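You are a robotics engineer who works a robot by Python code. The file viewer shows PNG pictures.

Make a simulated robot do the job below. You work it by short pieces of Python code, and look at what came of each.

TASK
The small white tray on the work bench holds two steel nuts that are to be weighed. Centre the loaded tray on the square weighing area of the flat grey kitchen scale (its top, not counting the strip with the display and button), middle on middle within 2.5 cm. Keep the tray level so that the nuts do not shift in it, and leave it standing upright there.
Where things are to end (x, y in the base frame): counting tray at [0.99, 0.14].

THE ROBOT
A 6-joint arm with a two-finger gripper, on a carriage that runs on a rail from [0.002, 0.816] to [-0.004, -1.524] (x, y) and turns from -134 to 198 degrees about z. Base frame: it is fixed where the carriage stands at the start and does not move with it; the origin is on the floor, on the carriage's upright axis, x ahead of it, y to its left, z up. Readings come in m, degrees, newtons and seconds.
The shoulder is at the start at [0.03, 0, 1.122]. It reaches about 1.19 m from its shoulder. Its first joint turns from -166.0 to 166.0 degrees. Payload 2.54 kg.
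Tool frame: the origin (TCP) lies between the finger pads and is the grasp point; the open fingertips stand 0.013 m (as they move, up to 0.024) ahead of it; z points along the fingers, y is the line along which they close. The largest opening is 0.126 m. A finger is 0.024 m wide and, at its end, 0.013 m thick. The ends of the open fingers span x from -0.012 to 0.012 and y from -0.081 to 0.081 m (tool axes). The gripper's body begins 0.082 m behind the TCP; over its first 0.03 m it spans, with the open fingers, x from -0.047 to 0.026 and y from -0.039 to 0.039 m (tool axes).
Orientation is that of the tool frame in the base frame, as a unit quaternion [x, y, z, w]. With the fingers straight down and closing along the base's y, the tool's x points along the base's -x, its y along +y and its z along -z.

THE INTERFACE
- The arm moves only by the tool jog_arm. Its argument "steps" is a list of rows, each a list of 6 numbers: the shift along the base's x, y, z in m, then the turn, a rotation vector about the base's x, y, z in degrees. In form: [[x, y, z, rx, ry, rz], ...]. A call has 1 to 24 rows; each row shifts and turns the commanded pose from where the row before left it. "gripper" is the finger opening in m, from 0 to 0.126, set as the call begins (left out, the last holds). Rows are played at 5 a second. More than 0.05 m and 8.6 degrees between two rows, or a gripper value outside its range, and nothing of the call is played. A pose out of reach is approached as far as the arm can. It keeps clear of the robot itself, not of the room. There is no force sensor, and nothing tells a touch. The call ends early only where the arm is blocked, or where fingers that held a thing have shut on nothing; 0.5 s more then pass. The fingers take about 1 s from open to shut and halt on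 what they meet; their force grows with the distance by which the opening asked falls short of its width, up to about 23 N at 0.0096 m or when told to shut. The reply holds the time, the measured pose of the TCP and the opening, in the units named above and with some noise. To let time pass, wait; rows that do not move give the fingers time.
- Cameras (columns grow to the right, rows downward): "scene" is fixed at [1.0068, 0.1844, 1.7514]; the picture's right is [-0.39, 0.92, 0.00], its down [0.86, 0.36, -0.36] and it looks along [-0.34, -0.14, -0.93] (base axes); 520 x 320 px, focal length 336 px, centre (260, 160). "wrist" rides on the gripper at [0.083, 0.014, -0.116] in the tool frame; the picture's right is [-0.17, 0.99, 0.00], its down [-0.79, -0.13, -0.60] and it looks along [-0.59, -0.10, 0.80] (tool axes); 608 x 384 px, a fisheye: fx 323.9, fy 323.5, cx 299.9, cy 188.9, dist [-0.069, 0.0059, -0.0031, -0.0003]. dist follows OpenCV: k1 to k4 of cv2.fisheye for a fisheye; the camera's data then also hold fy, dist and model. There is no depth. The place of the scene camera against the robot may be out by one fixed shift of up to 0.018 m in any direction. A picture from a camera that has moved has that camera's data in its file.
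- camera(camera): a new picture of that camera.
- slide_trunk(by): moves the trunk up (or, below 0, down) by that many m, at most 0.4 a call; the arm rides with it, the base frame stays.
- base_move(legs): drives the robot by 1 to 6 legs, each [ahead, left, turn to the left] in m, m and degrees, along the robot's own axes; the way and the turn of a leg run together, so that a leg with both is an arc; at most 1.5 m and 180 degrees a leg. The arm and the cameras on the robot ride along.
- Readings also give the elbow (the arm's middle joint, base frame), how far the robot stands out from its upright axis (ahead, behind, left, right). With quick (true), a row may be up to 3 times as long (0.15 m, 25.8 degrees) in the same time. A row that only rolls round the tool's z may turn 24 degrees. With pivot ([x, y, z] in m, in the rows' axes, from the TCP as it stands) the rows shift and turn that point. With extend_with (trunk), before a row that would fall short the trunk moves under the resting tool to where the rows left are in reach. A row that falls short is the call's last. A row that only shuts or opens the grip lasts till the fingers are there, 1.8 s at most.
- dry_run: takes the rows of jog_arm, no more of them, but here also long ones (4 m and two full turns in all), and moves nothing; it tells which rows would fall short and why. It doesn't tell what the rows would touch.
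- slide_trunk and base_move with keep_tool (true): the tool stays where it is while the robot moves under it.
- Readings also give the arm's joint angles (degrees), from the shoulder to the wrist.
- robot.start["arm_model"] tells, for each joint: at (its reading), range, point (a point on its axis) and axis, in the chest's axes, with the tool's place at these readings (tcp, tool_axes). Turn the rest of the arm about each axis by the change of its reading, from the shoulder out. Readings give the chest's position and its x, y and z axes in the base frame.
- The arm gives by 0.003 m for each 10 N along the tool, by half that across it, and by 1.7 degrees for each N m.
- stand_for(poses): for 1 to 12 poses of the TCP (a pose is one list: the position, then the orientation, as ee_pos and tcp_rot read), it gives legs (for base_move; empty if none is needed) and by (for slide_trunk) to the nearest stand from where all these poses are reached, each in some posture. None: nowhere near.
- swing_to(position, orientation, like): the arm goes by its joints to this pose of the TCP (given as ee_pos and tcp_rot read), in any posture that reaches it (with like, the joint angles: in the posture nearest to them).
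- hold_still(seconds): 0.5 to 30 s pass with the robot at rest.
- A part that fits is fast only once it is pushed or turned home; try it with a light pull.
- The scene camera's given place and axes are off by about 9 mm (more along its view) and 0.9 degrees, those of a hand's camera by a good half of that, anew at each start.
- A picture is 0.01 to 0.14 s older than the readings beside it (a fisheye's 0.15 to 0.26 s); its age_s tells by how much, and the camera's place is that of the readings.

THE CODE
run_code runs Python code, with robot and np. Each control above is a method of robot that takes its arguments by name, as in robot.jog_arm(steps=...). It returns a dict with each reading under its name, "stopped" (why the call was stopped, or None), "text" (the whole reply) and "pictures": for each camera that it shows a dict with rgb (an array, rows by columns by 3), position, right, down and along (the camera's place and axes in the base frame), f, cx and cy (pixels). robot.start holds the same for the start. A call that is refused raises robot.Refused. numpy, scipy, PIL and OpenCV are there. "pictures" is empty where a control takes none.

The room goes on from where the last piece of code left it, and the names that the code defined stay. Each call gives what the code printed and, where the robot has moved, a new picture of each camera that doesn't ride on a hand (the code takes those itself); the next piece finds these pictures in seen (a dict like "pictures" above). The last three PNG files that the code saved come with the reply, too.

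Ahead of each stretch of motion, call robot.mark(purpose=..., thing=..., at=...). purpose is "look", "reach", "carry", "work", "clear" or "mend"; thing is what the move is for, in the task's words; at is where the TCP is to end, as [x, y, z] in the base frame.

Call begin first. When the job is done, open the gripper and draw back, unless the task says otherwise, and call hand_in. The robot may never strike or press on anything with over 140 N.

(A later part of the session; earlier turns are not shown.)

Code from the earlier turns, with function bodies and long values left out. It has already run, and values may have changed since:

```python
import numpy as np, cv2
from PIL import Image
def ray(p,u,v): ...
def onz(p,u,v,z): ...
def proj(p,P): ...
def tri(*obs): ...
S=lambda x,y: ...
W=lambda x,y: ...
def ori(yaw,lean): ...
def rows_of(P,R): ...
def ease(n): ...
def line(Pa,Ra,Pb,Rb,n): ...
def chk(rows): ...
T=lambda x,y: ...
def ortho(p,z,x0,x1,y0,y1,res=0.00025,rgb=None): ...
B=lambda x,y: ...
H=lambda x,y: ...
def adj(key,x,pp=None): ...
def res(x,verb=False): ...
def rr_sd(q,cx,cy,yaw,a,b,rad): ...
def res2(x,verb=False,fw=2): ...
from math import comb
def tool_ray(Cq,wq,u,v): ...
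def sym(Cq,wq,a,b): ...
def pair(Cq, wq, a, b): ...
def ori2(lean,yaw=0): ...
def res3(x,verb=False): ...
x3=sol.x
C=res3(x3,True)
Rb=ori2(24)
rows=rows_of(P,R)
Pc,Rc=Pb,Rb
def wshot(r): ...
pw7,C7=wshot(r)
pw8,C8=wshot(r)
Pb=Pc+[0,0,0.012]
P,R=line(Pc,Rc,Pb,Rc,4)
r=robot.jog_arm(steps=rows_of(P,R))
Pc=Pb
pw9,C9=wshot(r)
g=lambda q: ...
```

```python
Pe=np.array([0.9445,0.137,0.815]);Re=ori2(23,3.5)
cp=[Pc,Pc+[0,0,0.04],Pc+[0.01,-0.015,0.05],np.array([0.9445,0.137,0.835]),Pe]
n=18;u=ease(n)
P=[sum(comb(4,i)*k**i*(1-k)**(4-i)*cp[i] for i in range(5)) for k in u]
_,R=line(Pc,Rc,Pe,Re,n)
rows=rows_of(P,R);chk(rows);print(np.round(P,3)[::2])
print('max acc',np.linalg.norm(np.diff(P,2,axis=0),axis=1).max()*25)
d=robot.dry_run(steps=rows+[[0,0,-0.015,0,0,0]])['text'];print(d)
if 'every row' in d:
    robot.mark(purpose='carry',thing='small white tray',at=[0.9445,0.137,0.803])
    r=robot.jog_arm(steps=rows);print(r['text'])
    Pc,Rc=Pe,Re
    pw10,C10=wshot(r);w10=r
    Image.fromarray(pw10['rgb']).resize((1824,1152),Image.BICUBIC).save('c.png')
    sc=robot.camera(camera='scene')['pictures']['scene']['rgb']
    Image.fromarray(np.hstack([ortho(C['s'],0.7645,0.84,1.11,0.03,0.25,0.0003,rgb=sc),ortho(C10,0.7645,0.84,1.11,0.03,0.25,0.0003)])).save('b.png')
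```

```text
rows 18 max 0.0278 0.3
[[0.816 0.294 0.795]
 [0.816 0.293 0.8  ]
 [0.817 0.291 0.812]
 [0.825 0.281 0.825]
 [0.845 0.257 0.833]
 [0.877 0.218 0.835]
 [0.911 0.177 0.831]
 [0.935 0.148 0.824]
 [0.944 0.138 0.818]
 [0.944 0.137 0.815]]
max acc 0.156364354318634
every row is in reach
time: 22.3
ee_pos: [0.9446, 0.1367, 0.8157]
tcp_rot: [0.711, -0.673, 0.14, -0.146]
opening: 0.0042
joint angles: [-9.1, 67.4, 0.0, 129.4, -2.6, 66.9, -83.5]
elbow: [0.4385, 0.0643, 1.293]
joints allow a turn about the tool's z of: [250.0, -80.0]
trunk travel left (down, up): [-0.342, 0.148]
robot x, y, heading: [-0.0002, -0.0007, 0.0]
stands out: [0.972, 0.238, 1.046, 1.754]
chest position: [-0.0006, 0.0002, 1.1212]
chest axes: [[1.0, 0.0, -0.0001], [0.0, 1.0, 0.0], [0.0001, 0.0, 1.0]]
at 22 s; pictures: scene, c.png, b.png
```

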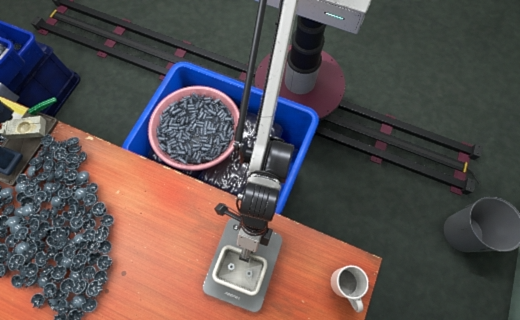

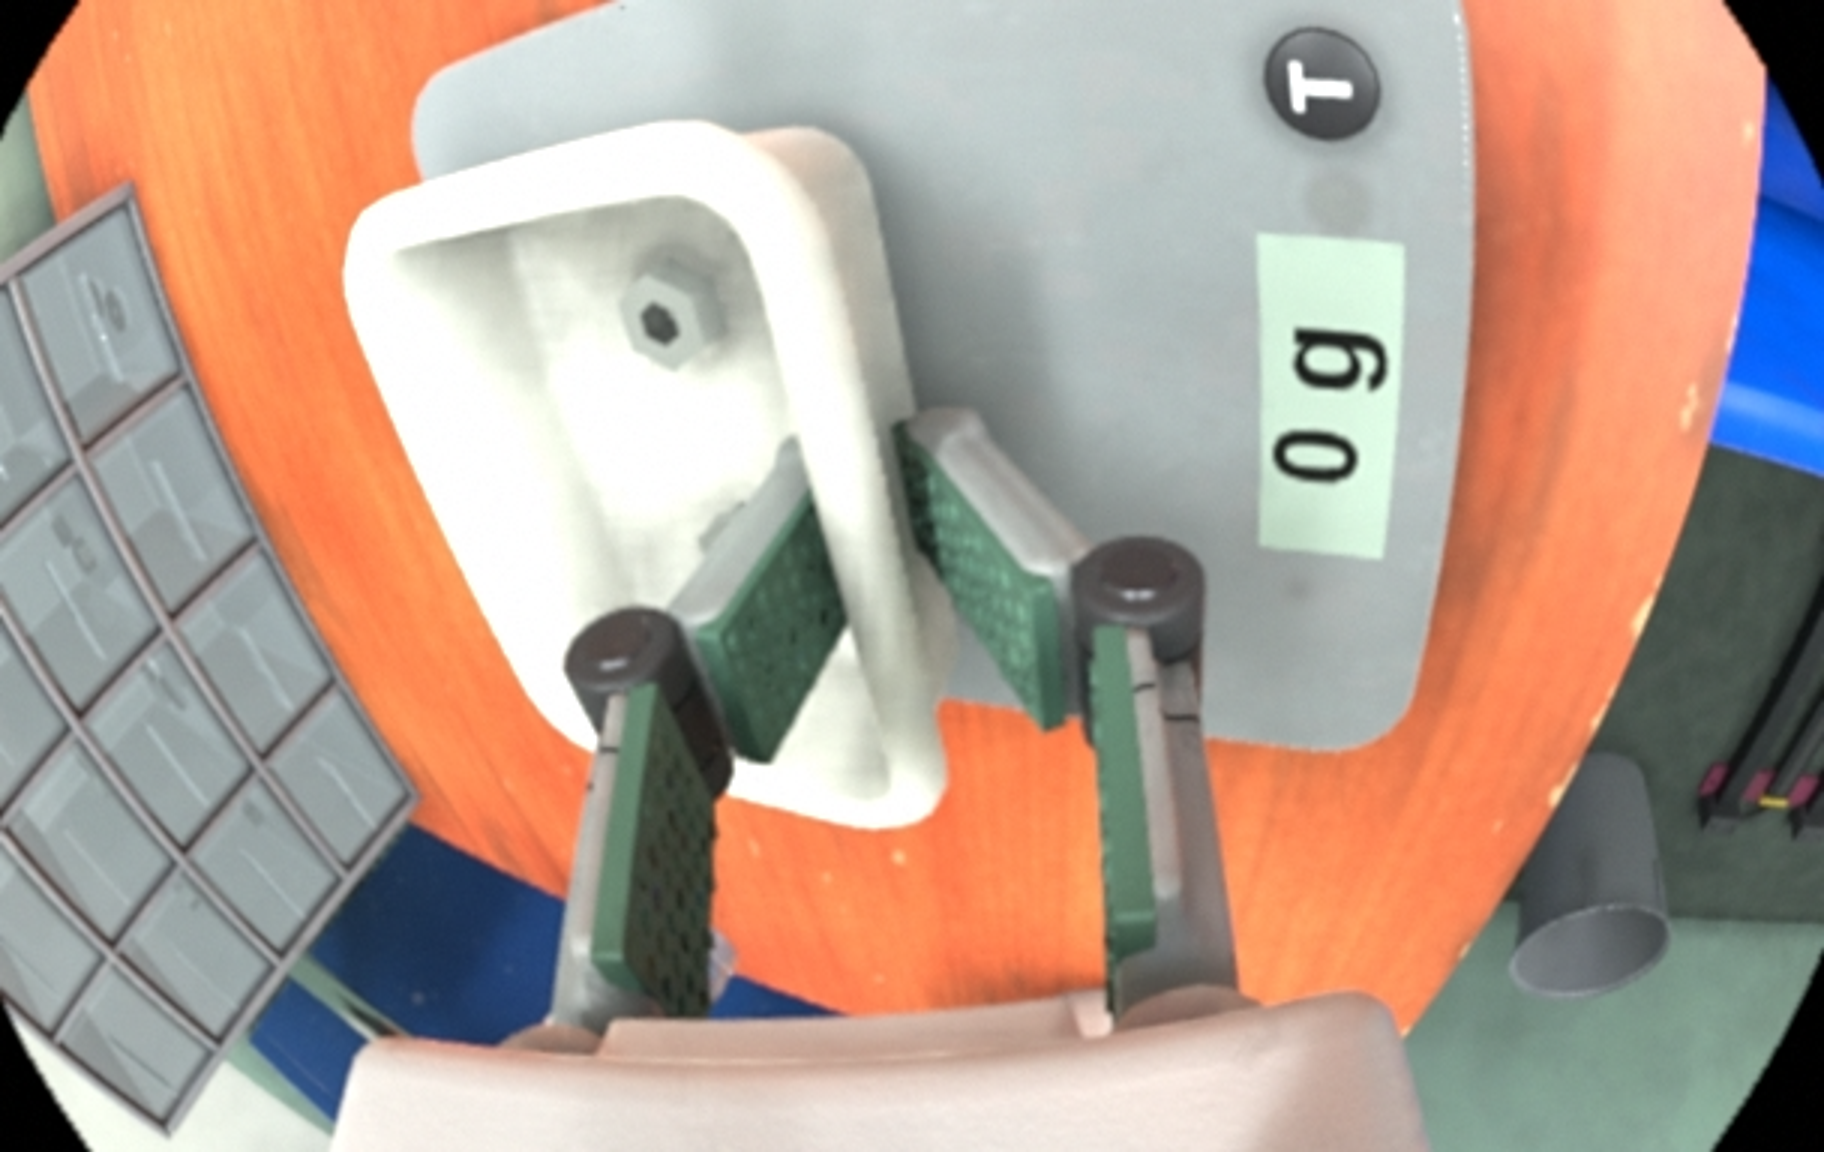

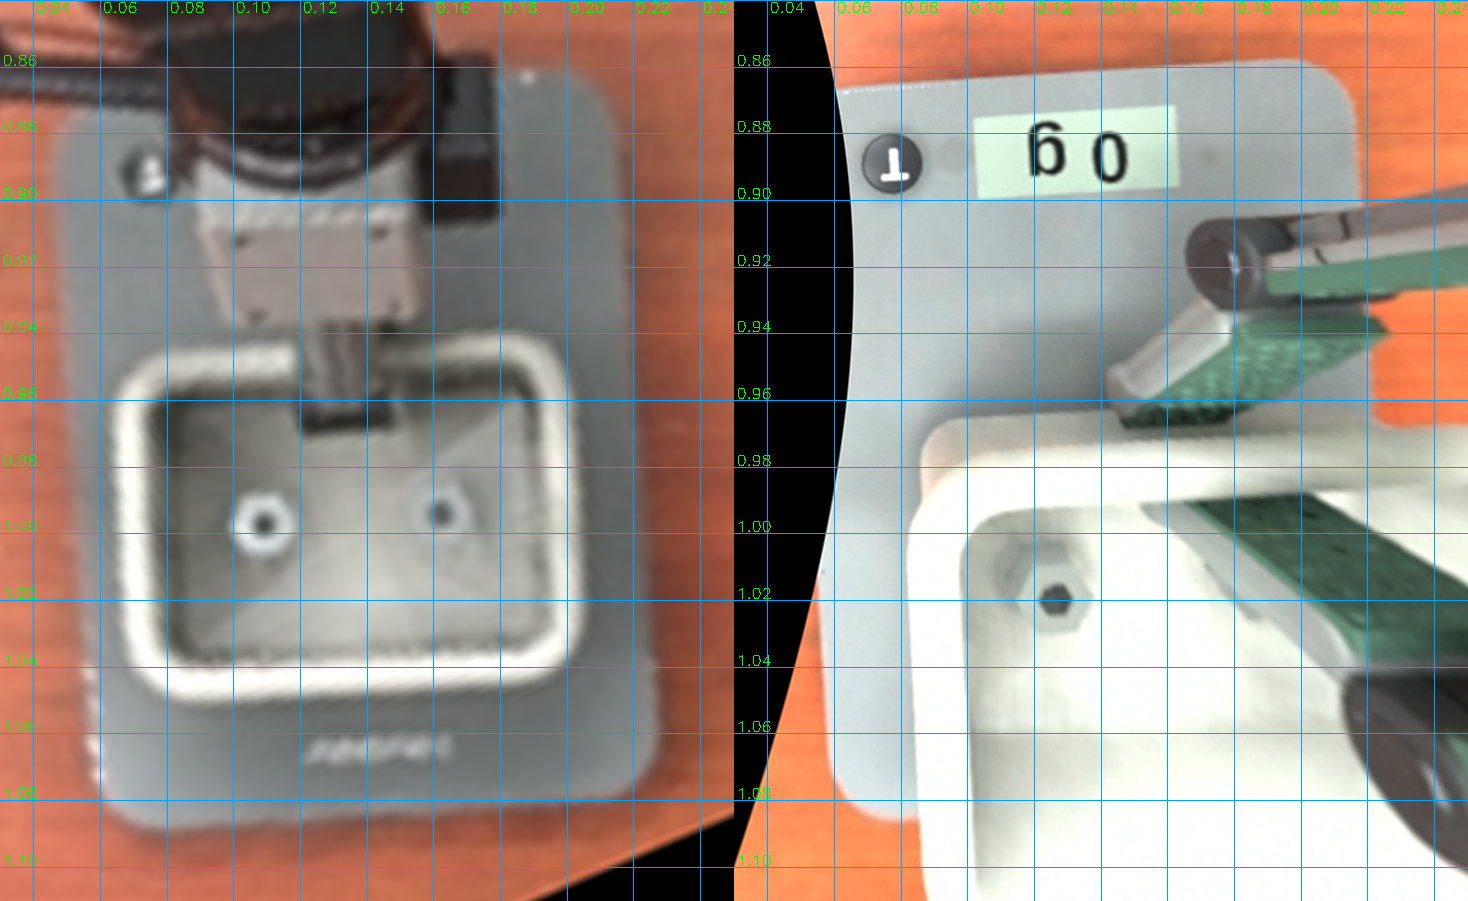

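```python
Pb=np.array([0.9445,0.138,0.8025])
P,R=line(Pc,Rc,Pb,Rc,5)
robot.mark(purpose='carry',thing='small white tray',at=Pb.tolist())
r=robot.jog_arm(steps=rows_of(P,R));print(r['text'])
Pc=Pb
pw11,C11=wshot(r);w11=r
Image.fromarray(pw11['rgb']).resize((1824,1152),Image.BICUBIC).save('c.png')
```

```text
time: 23.6
ee_pos: [0.944, 0.1368, 0.8022]
tcp_rot: [0.711, -0.673, 0.14, -0.146]
opening: 0.0042
joint angles: [-9.2, 68.5, 0.0, 130.1, -2.7, 66.9, -83.5]
elbow: [0.442, 0.0667, 1.2867]
joints allow a turn about the tool's z of: [250.0, -80.0]
trunk travel left (down, up): [-0.342, 0.148]
robot x, y, heading: [-0.0002, -0.0007, 0.0]
stands out: [0.972, 0.238, 1.046, 1.754]
chest position: [-0.0006, 0.0002, 1.1212]
chest axes: [[1.0, 0.0, -0.0001], [0.0, 1.0, 0.0], [0.0001, 0.0, 1.0]]
at 24 s; pictures: scene, c.png
```

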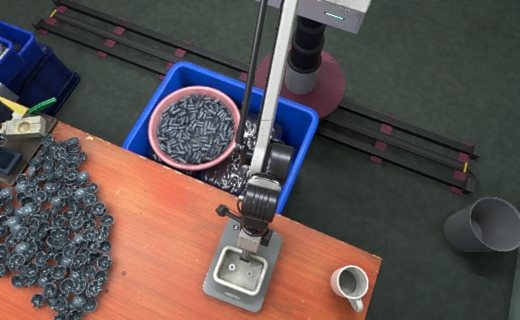

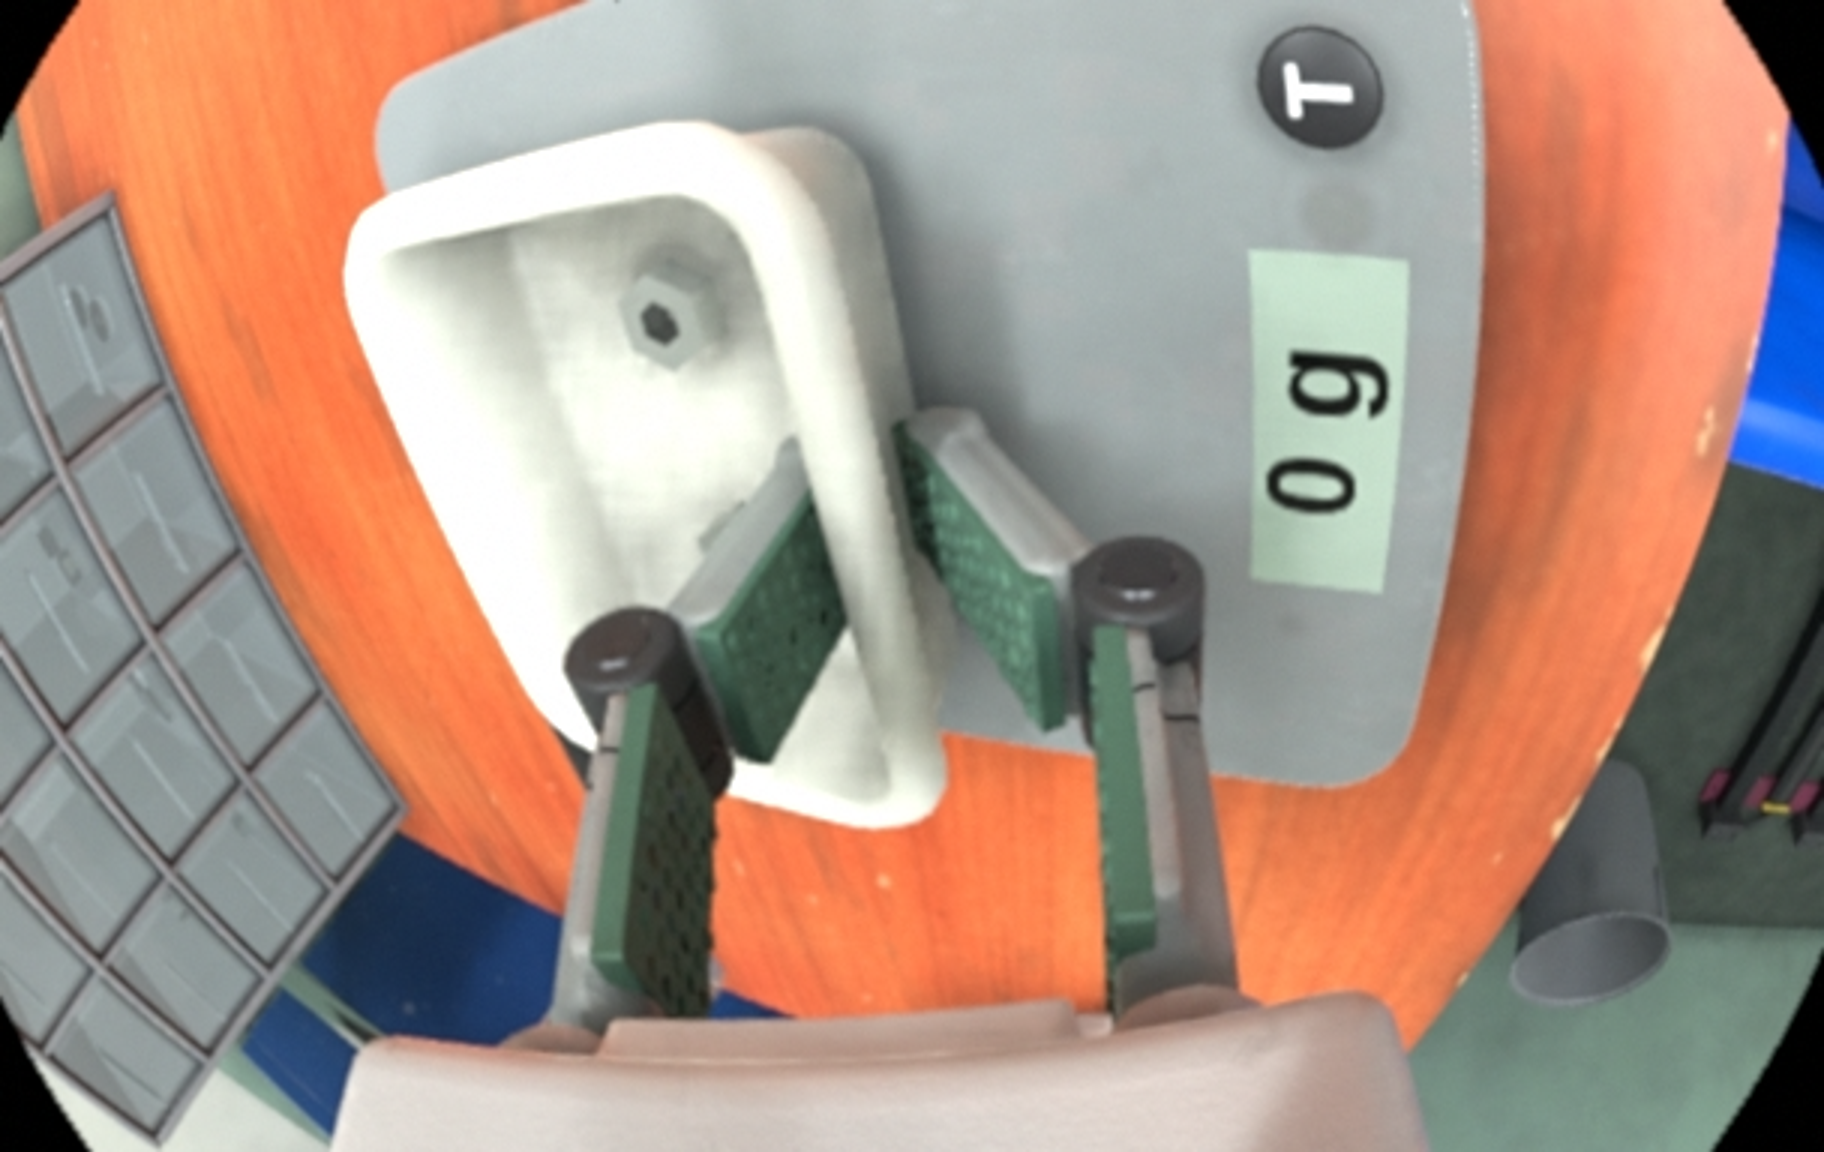

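```python
for a,b in [((1257,234),(1249,250)),((1405,243),(1410,261)),((1260,546),(1252,578)),((1384,559),(1382,592))]:
    print(tri((C10,*T(*a)),(C11,*T(*b))))
print('chip',tri((C11,*T(883,881)),(C7,*T(415,511))),tri((C10,*T(899,857)),(C9,*T(434,494))))
def edge_y(Cq,z,xs):
    out=[]
    for x in xs:
        ys=np.arange(0.195,0.24,0.0002);uv=(proj(Cq,np.c_[np.full_like(ys,x),ys,np.full_like(ys,z)])-0.5).astype(np.float32)
        v=cv2.remap(Cq['rgb'].astype(np.float32),uv[None,:,0],uv[None,:,1],cv2.INTER_LINEAR)[0];b=v[:,2]
        b=np.convolve(b,np.ones(7)/7,'same');out.append(ys[10+np.argmin(np.gradient(b)[10:-10])])
    return np.median(out)
xs=np.arange(0.89,0.925,0.003)
for z in (0.758,0.761,0.764): print(z,[round(edge_y(q,z,np.arange(0.884,0.9,0.002)),4) for q in (C['1'],C['6'],C7,C9,C10,C11)])
q,_=wshot(r);Image.fromarray(q['rgb']).save('c.png')
```

```text
(array([0.9031681 , 0.12228699, 0.70561129]), [np.float64(5.04307313205895e-05), np.float64(5.043073132070666e-05)])
(array([0.87143034, 0.11117009, 0.73242573]), [np.float64(0.0005042635273772131), np.float64(0.000504263527377243)])
(array([0.89613768, 0.18175613, 0.73963035]), [np.float64(0.00022229875244254775), np.float64(0.00022229875244257367)])
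(array([0.86785779, 0.17839522, 0.74176984]), [np.float64(0.0002918753599522513), np.float64(0.00029187535995237003)])
chip (array([0.99983551, 0.32830541, 0.74693515]), [np.float64(0.0003315020867797832), np.float64(0.0003315020867799402)]) (array([0.99946456, 0.32725283, 0.74868769]), [np.float64(0.0010007869961944672), np.float64(0.0010007869961944388)])
0.758 [np.float64(0.218), np.float64(0.2152), np.float64(0.216), np.float64(0.2154), np.float64(0.2248), np.float64(0.2242)]
0.761 [np.float64(0.2168), np.float64(0.2152), np.float64(0.216), np.float64(0.2156), np.float64(0.2214), np.float64(0.2208)]
0.764 [np.float64(0.2158), np.float64(0.2154), np.float64(0.2164), np.float64(0.2156), np.float64(0.2182), np.float64(0.217)]
at 24 s; pictures: c.png
```

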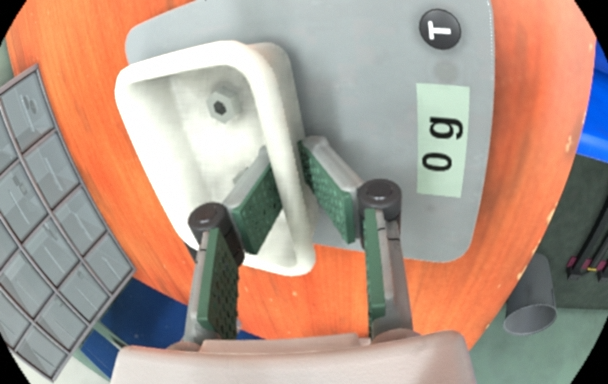

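```python
r=robot.jog_arm(steps=[[0,0,-0.0015,0,0,0],[0,0,-0.0015,0,0,0]]);print(r['text'])
Pc=Pc-[0,0,0.003]
pw12,C12=wshot(r);w12=r
Image.fromarray(pw12['rgb']).resize((1824,1152),Image.BICUBIC).save('c.png')
```

```text
time: 24.5
ee_pos: [0.9443, 0.1374, 0.8009]
tcp_rot: [0.713, -0.671, 0.139, -0.147]
opening: 0.0042
joint angles: [-9.1, 68.7, 0.0, 130.3, -2.4, 66.8, -83.9]
elbow: [0.4393, 0.0672, 1.2833]
joints allow a turn about the tool's z of: [250.0, -80.0]
trunk travel left (down, up): [-0.342, 0.148]
robot x, y, heading: [-0.0002, -0.0007, 0.0]
stands out: [0.971, 0.238, 1.046, 1.754]
chest position: [-0.0009, 0.0002, 1.1212]
chest axes: [[1.0, 0.0, 0.0002], [0.0, 1.0, 0.0], [-0.0002, 0.0, 1.0]]
at 25 s; pictures: scene, c.png
```

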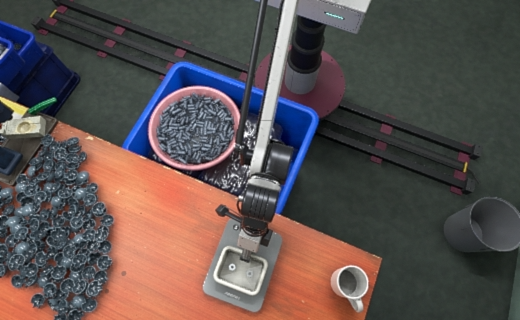

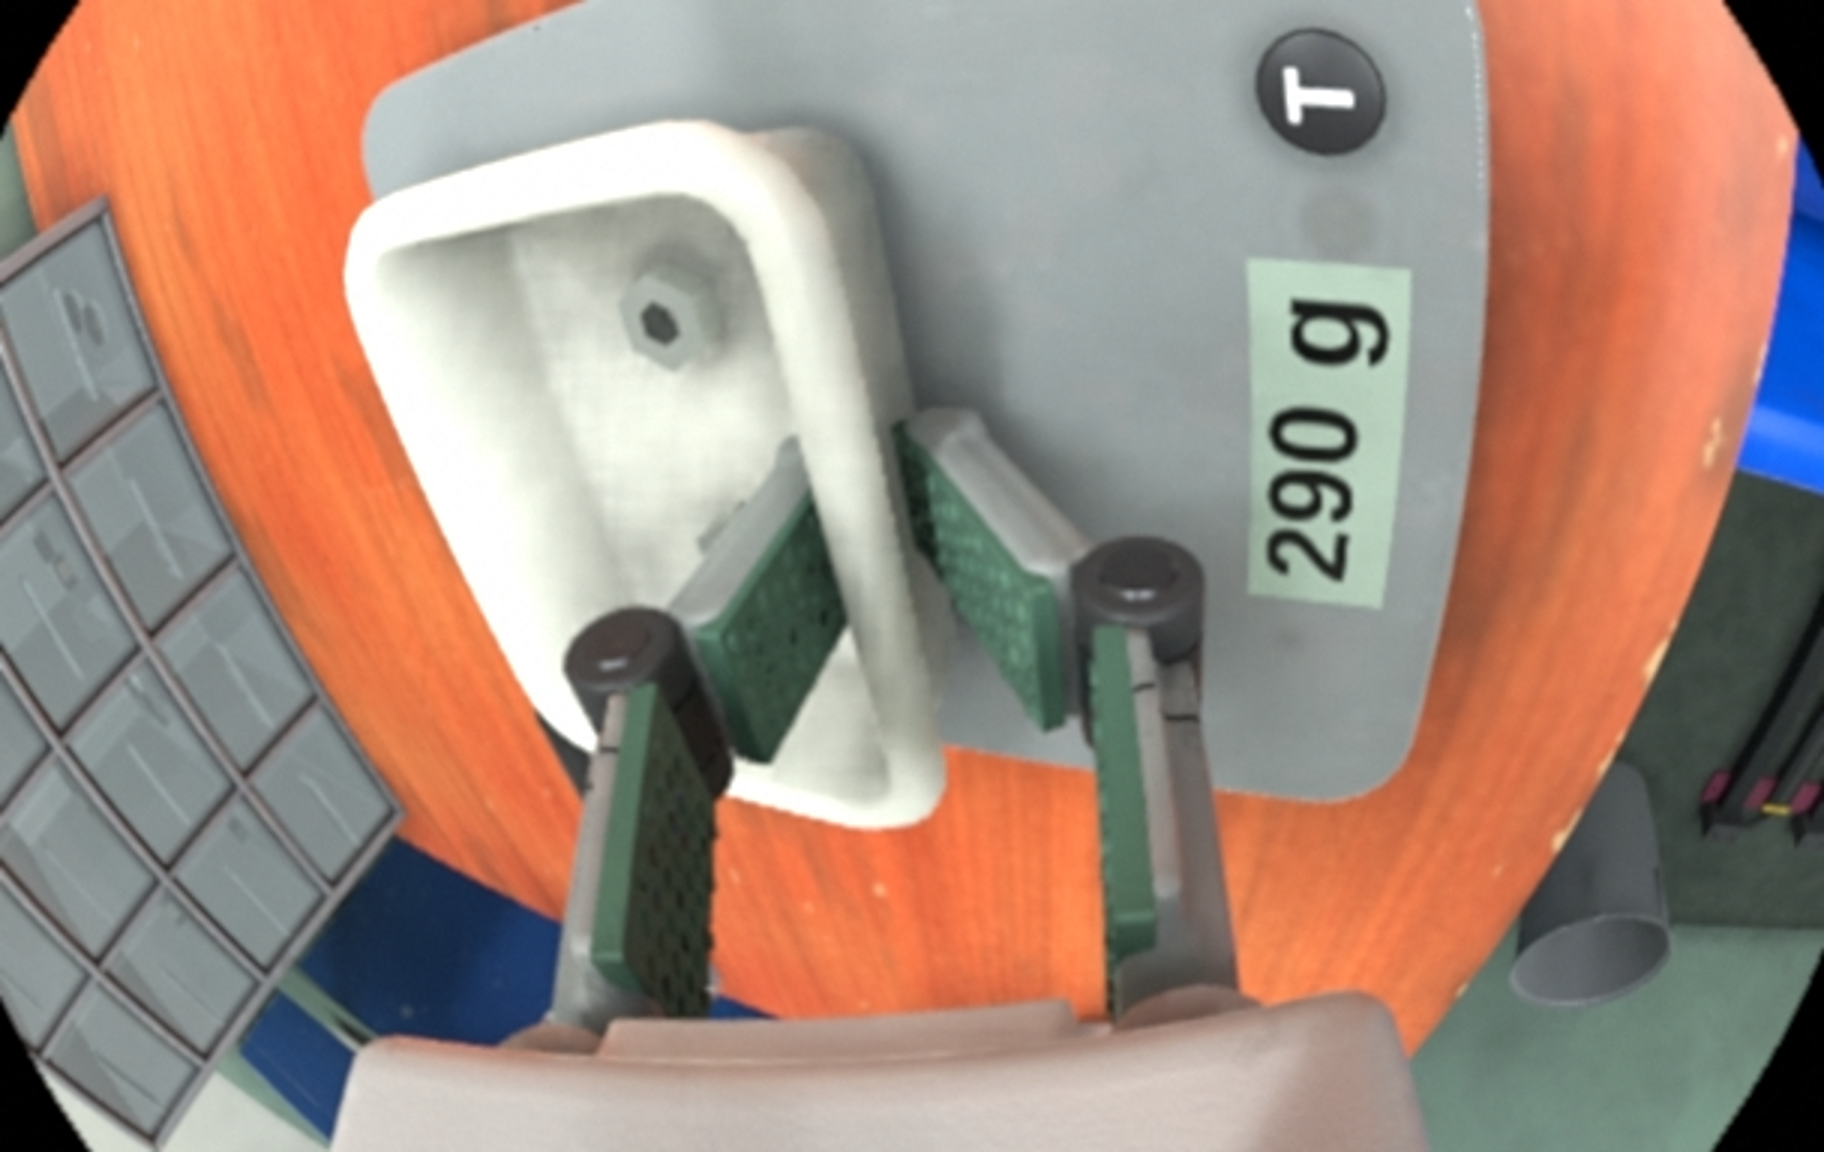

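```python
Pb=Pc+np.array([-0.07,-0.004,0.16])
robot.mark(purpose='clear',thing='small white tray',at=Pb.tolist())
cp=[Pc,Pc+np.array([-0.02,-0.001,0.1]),Pb]
u=ease(11);P=[(1-k)**2*cp[0]+2*k*(1-k)*cp[1]+k*k*cp[2] for k in u]
r=robot.jog_arm(steps=[[0]*6],gripper=0.026);print(r['opening'],r['stopped'])
if r['opening']>0.02:
    r=robot.jog_arm(steps=rows_of(P,[Rc]*len(P)));print(r['text'])
    Pc=Pb
pw13,C13=wshot(r)
Image.fromarray(pw13['rgb']).resize((1824,1152),Image.BICUBIC).save('c.png')
sc=np.mean([robot.camera(camera='scene')['pictures']['scene']['rgb'] for i in range(3)],0).astype(np.uint8)
Image.fromarray(np.hstack([ortho(C['s'],0.765,0.84,1.11,0.03,0.25,0.0003,rgb=sc),ortho(C13,0.803,0.84,1.11,0.03,0.25,0.0003)])).save('b.png')
```

```text
0.0243 None
time: 28.0
ee_pos: [0.8744, 0.1334, 0.9599]
tcp_rot: [0.713, -0.671, 0.139, -0.147]
opening: 0.0248
joint angles: [-9.7, 47.7, 0.0, 126.6, -2.6, 66.8, -83.3]
elbow: [0.357, 0.0561, 1.4257]
joints allow a turn about the tool's z of: [250.0, -90.0]
trunk travel left (down, up): [-0.342, 0.148]
robot x, y, heading: [-0.0002, -0.0007, 0.0]
stands out: [0.907, 0.238, 1.046, 1.754]
chest position: [-0.0007, 0.0002, 1.1212]
chest axes: [[1.0, 0.0, 0.0], [0.0, 1.0, 0.0], [0.0, 0.0, 1.0]]
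at 28 s; pictures: scene, c.png, b.png
```

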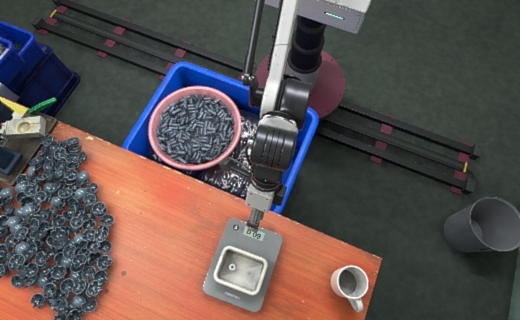

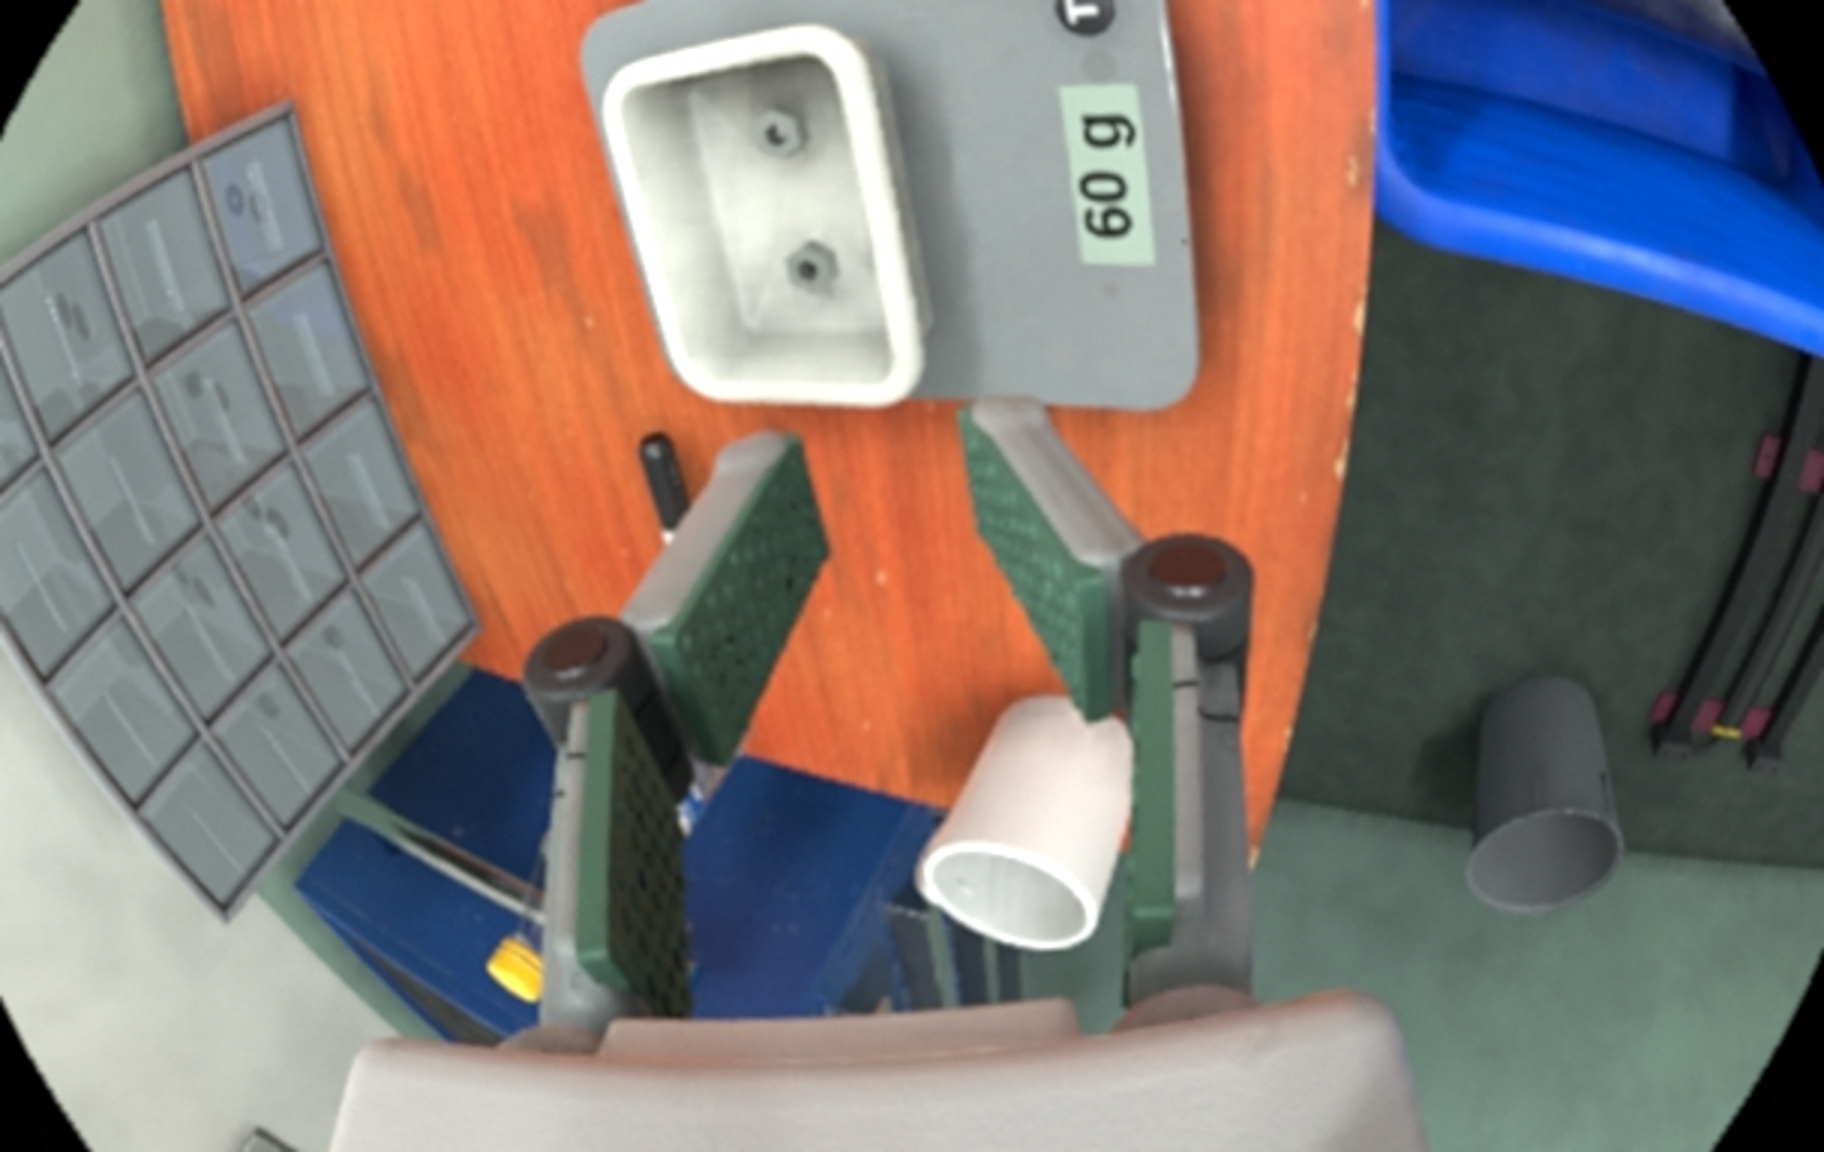

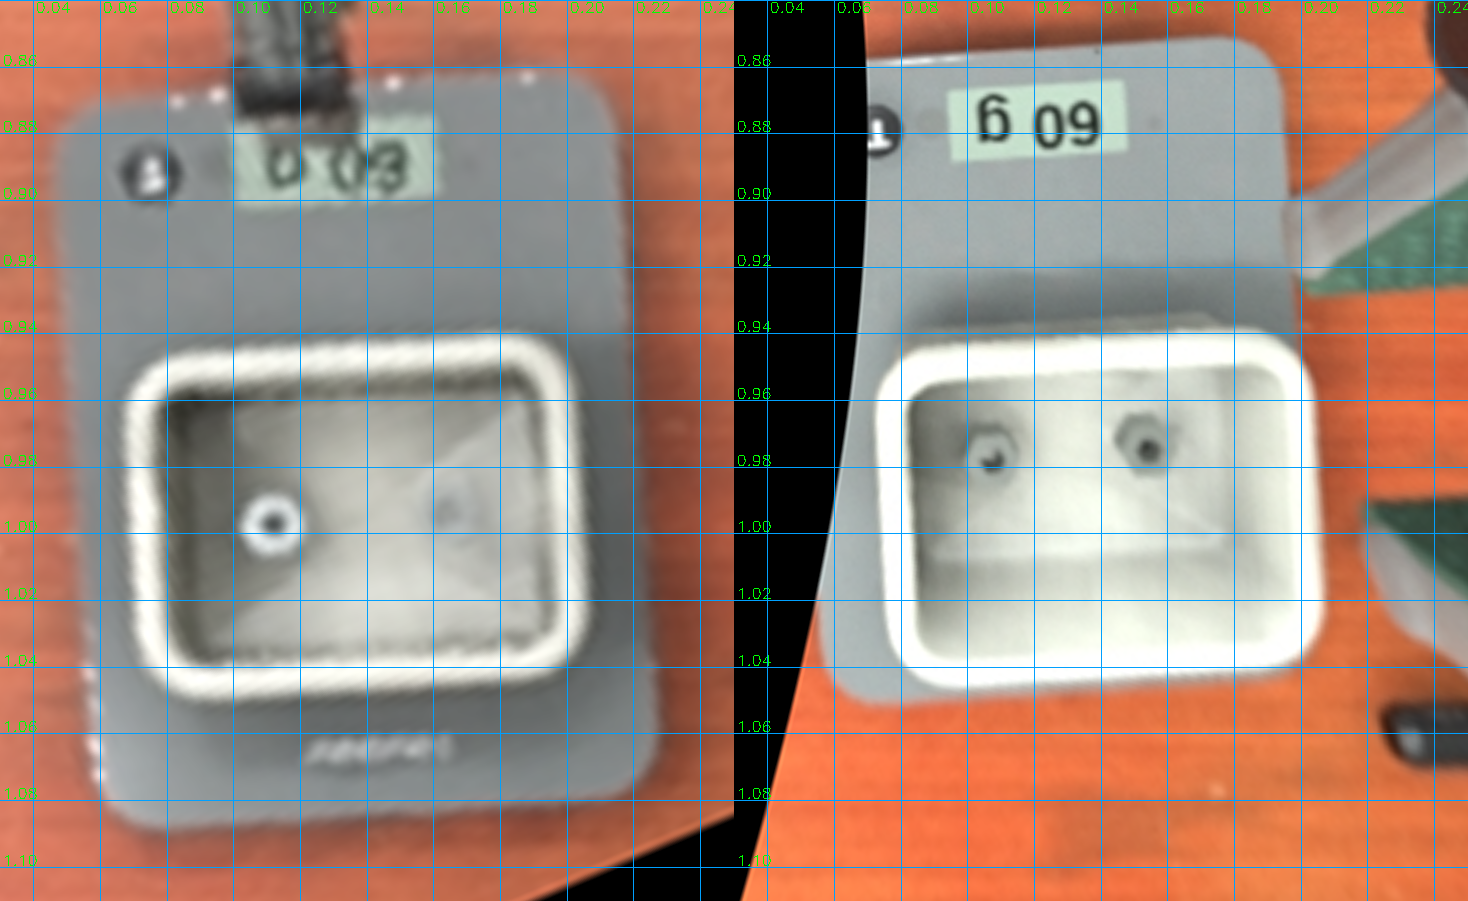

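Request:
hand_in()

```text
Handed in.
```

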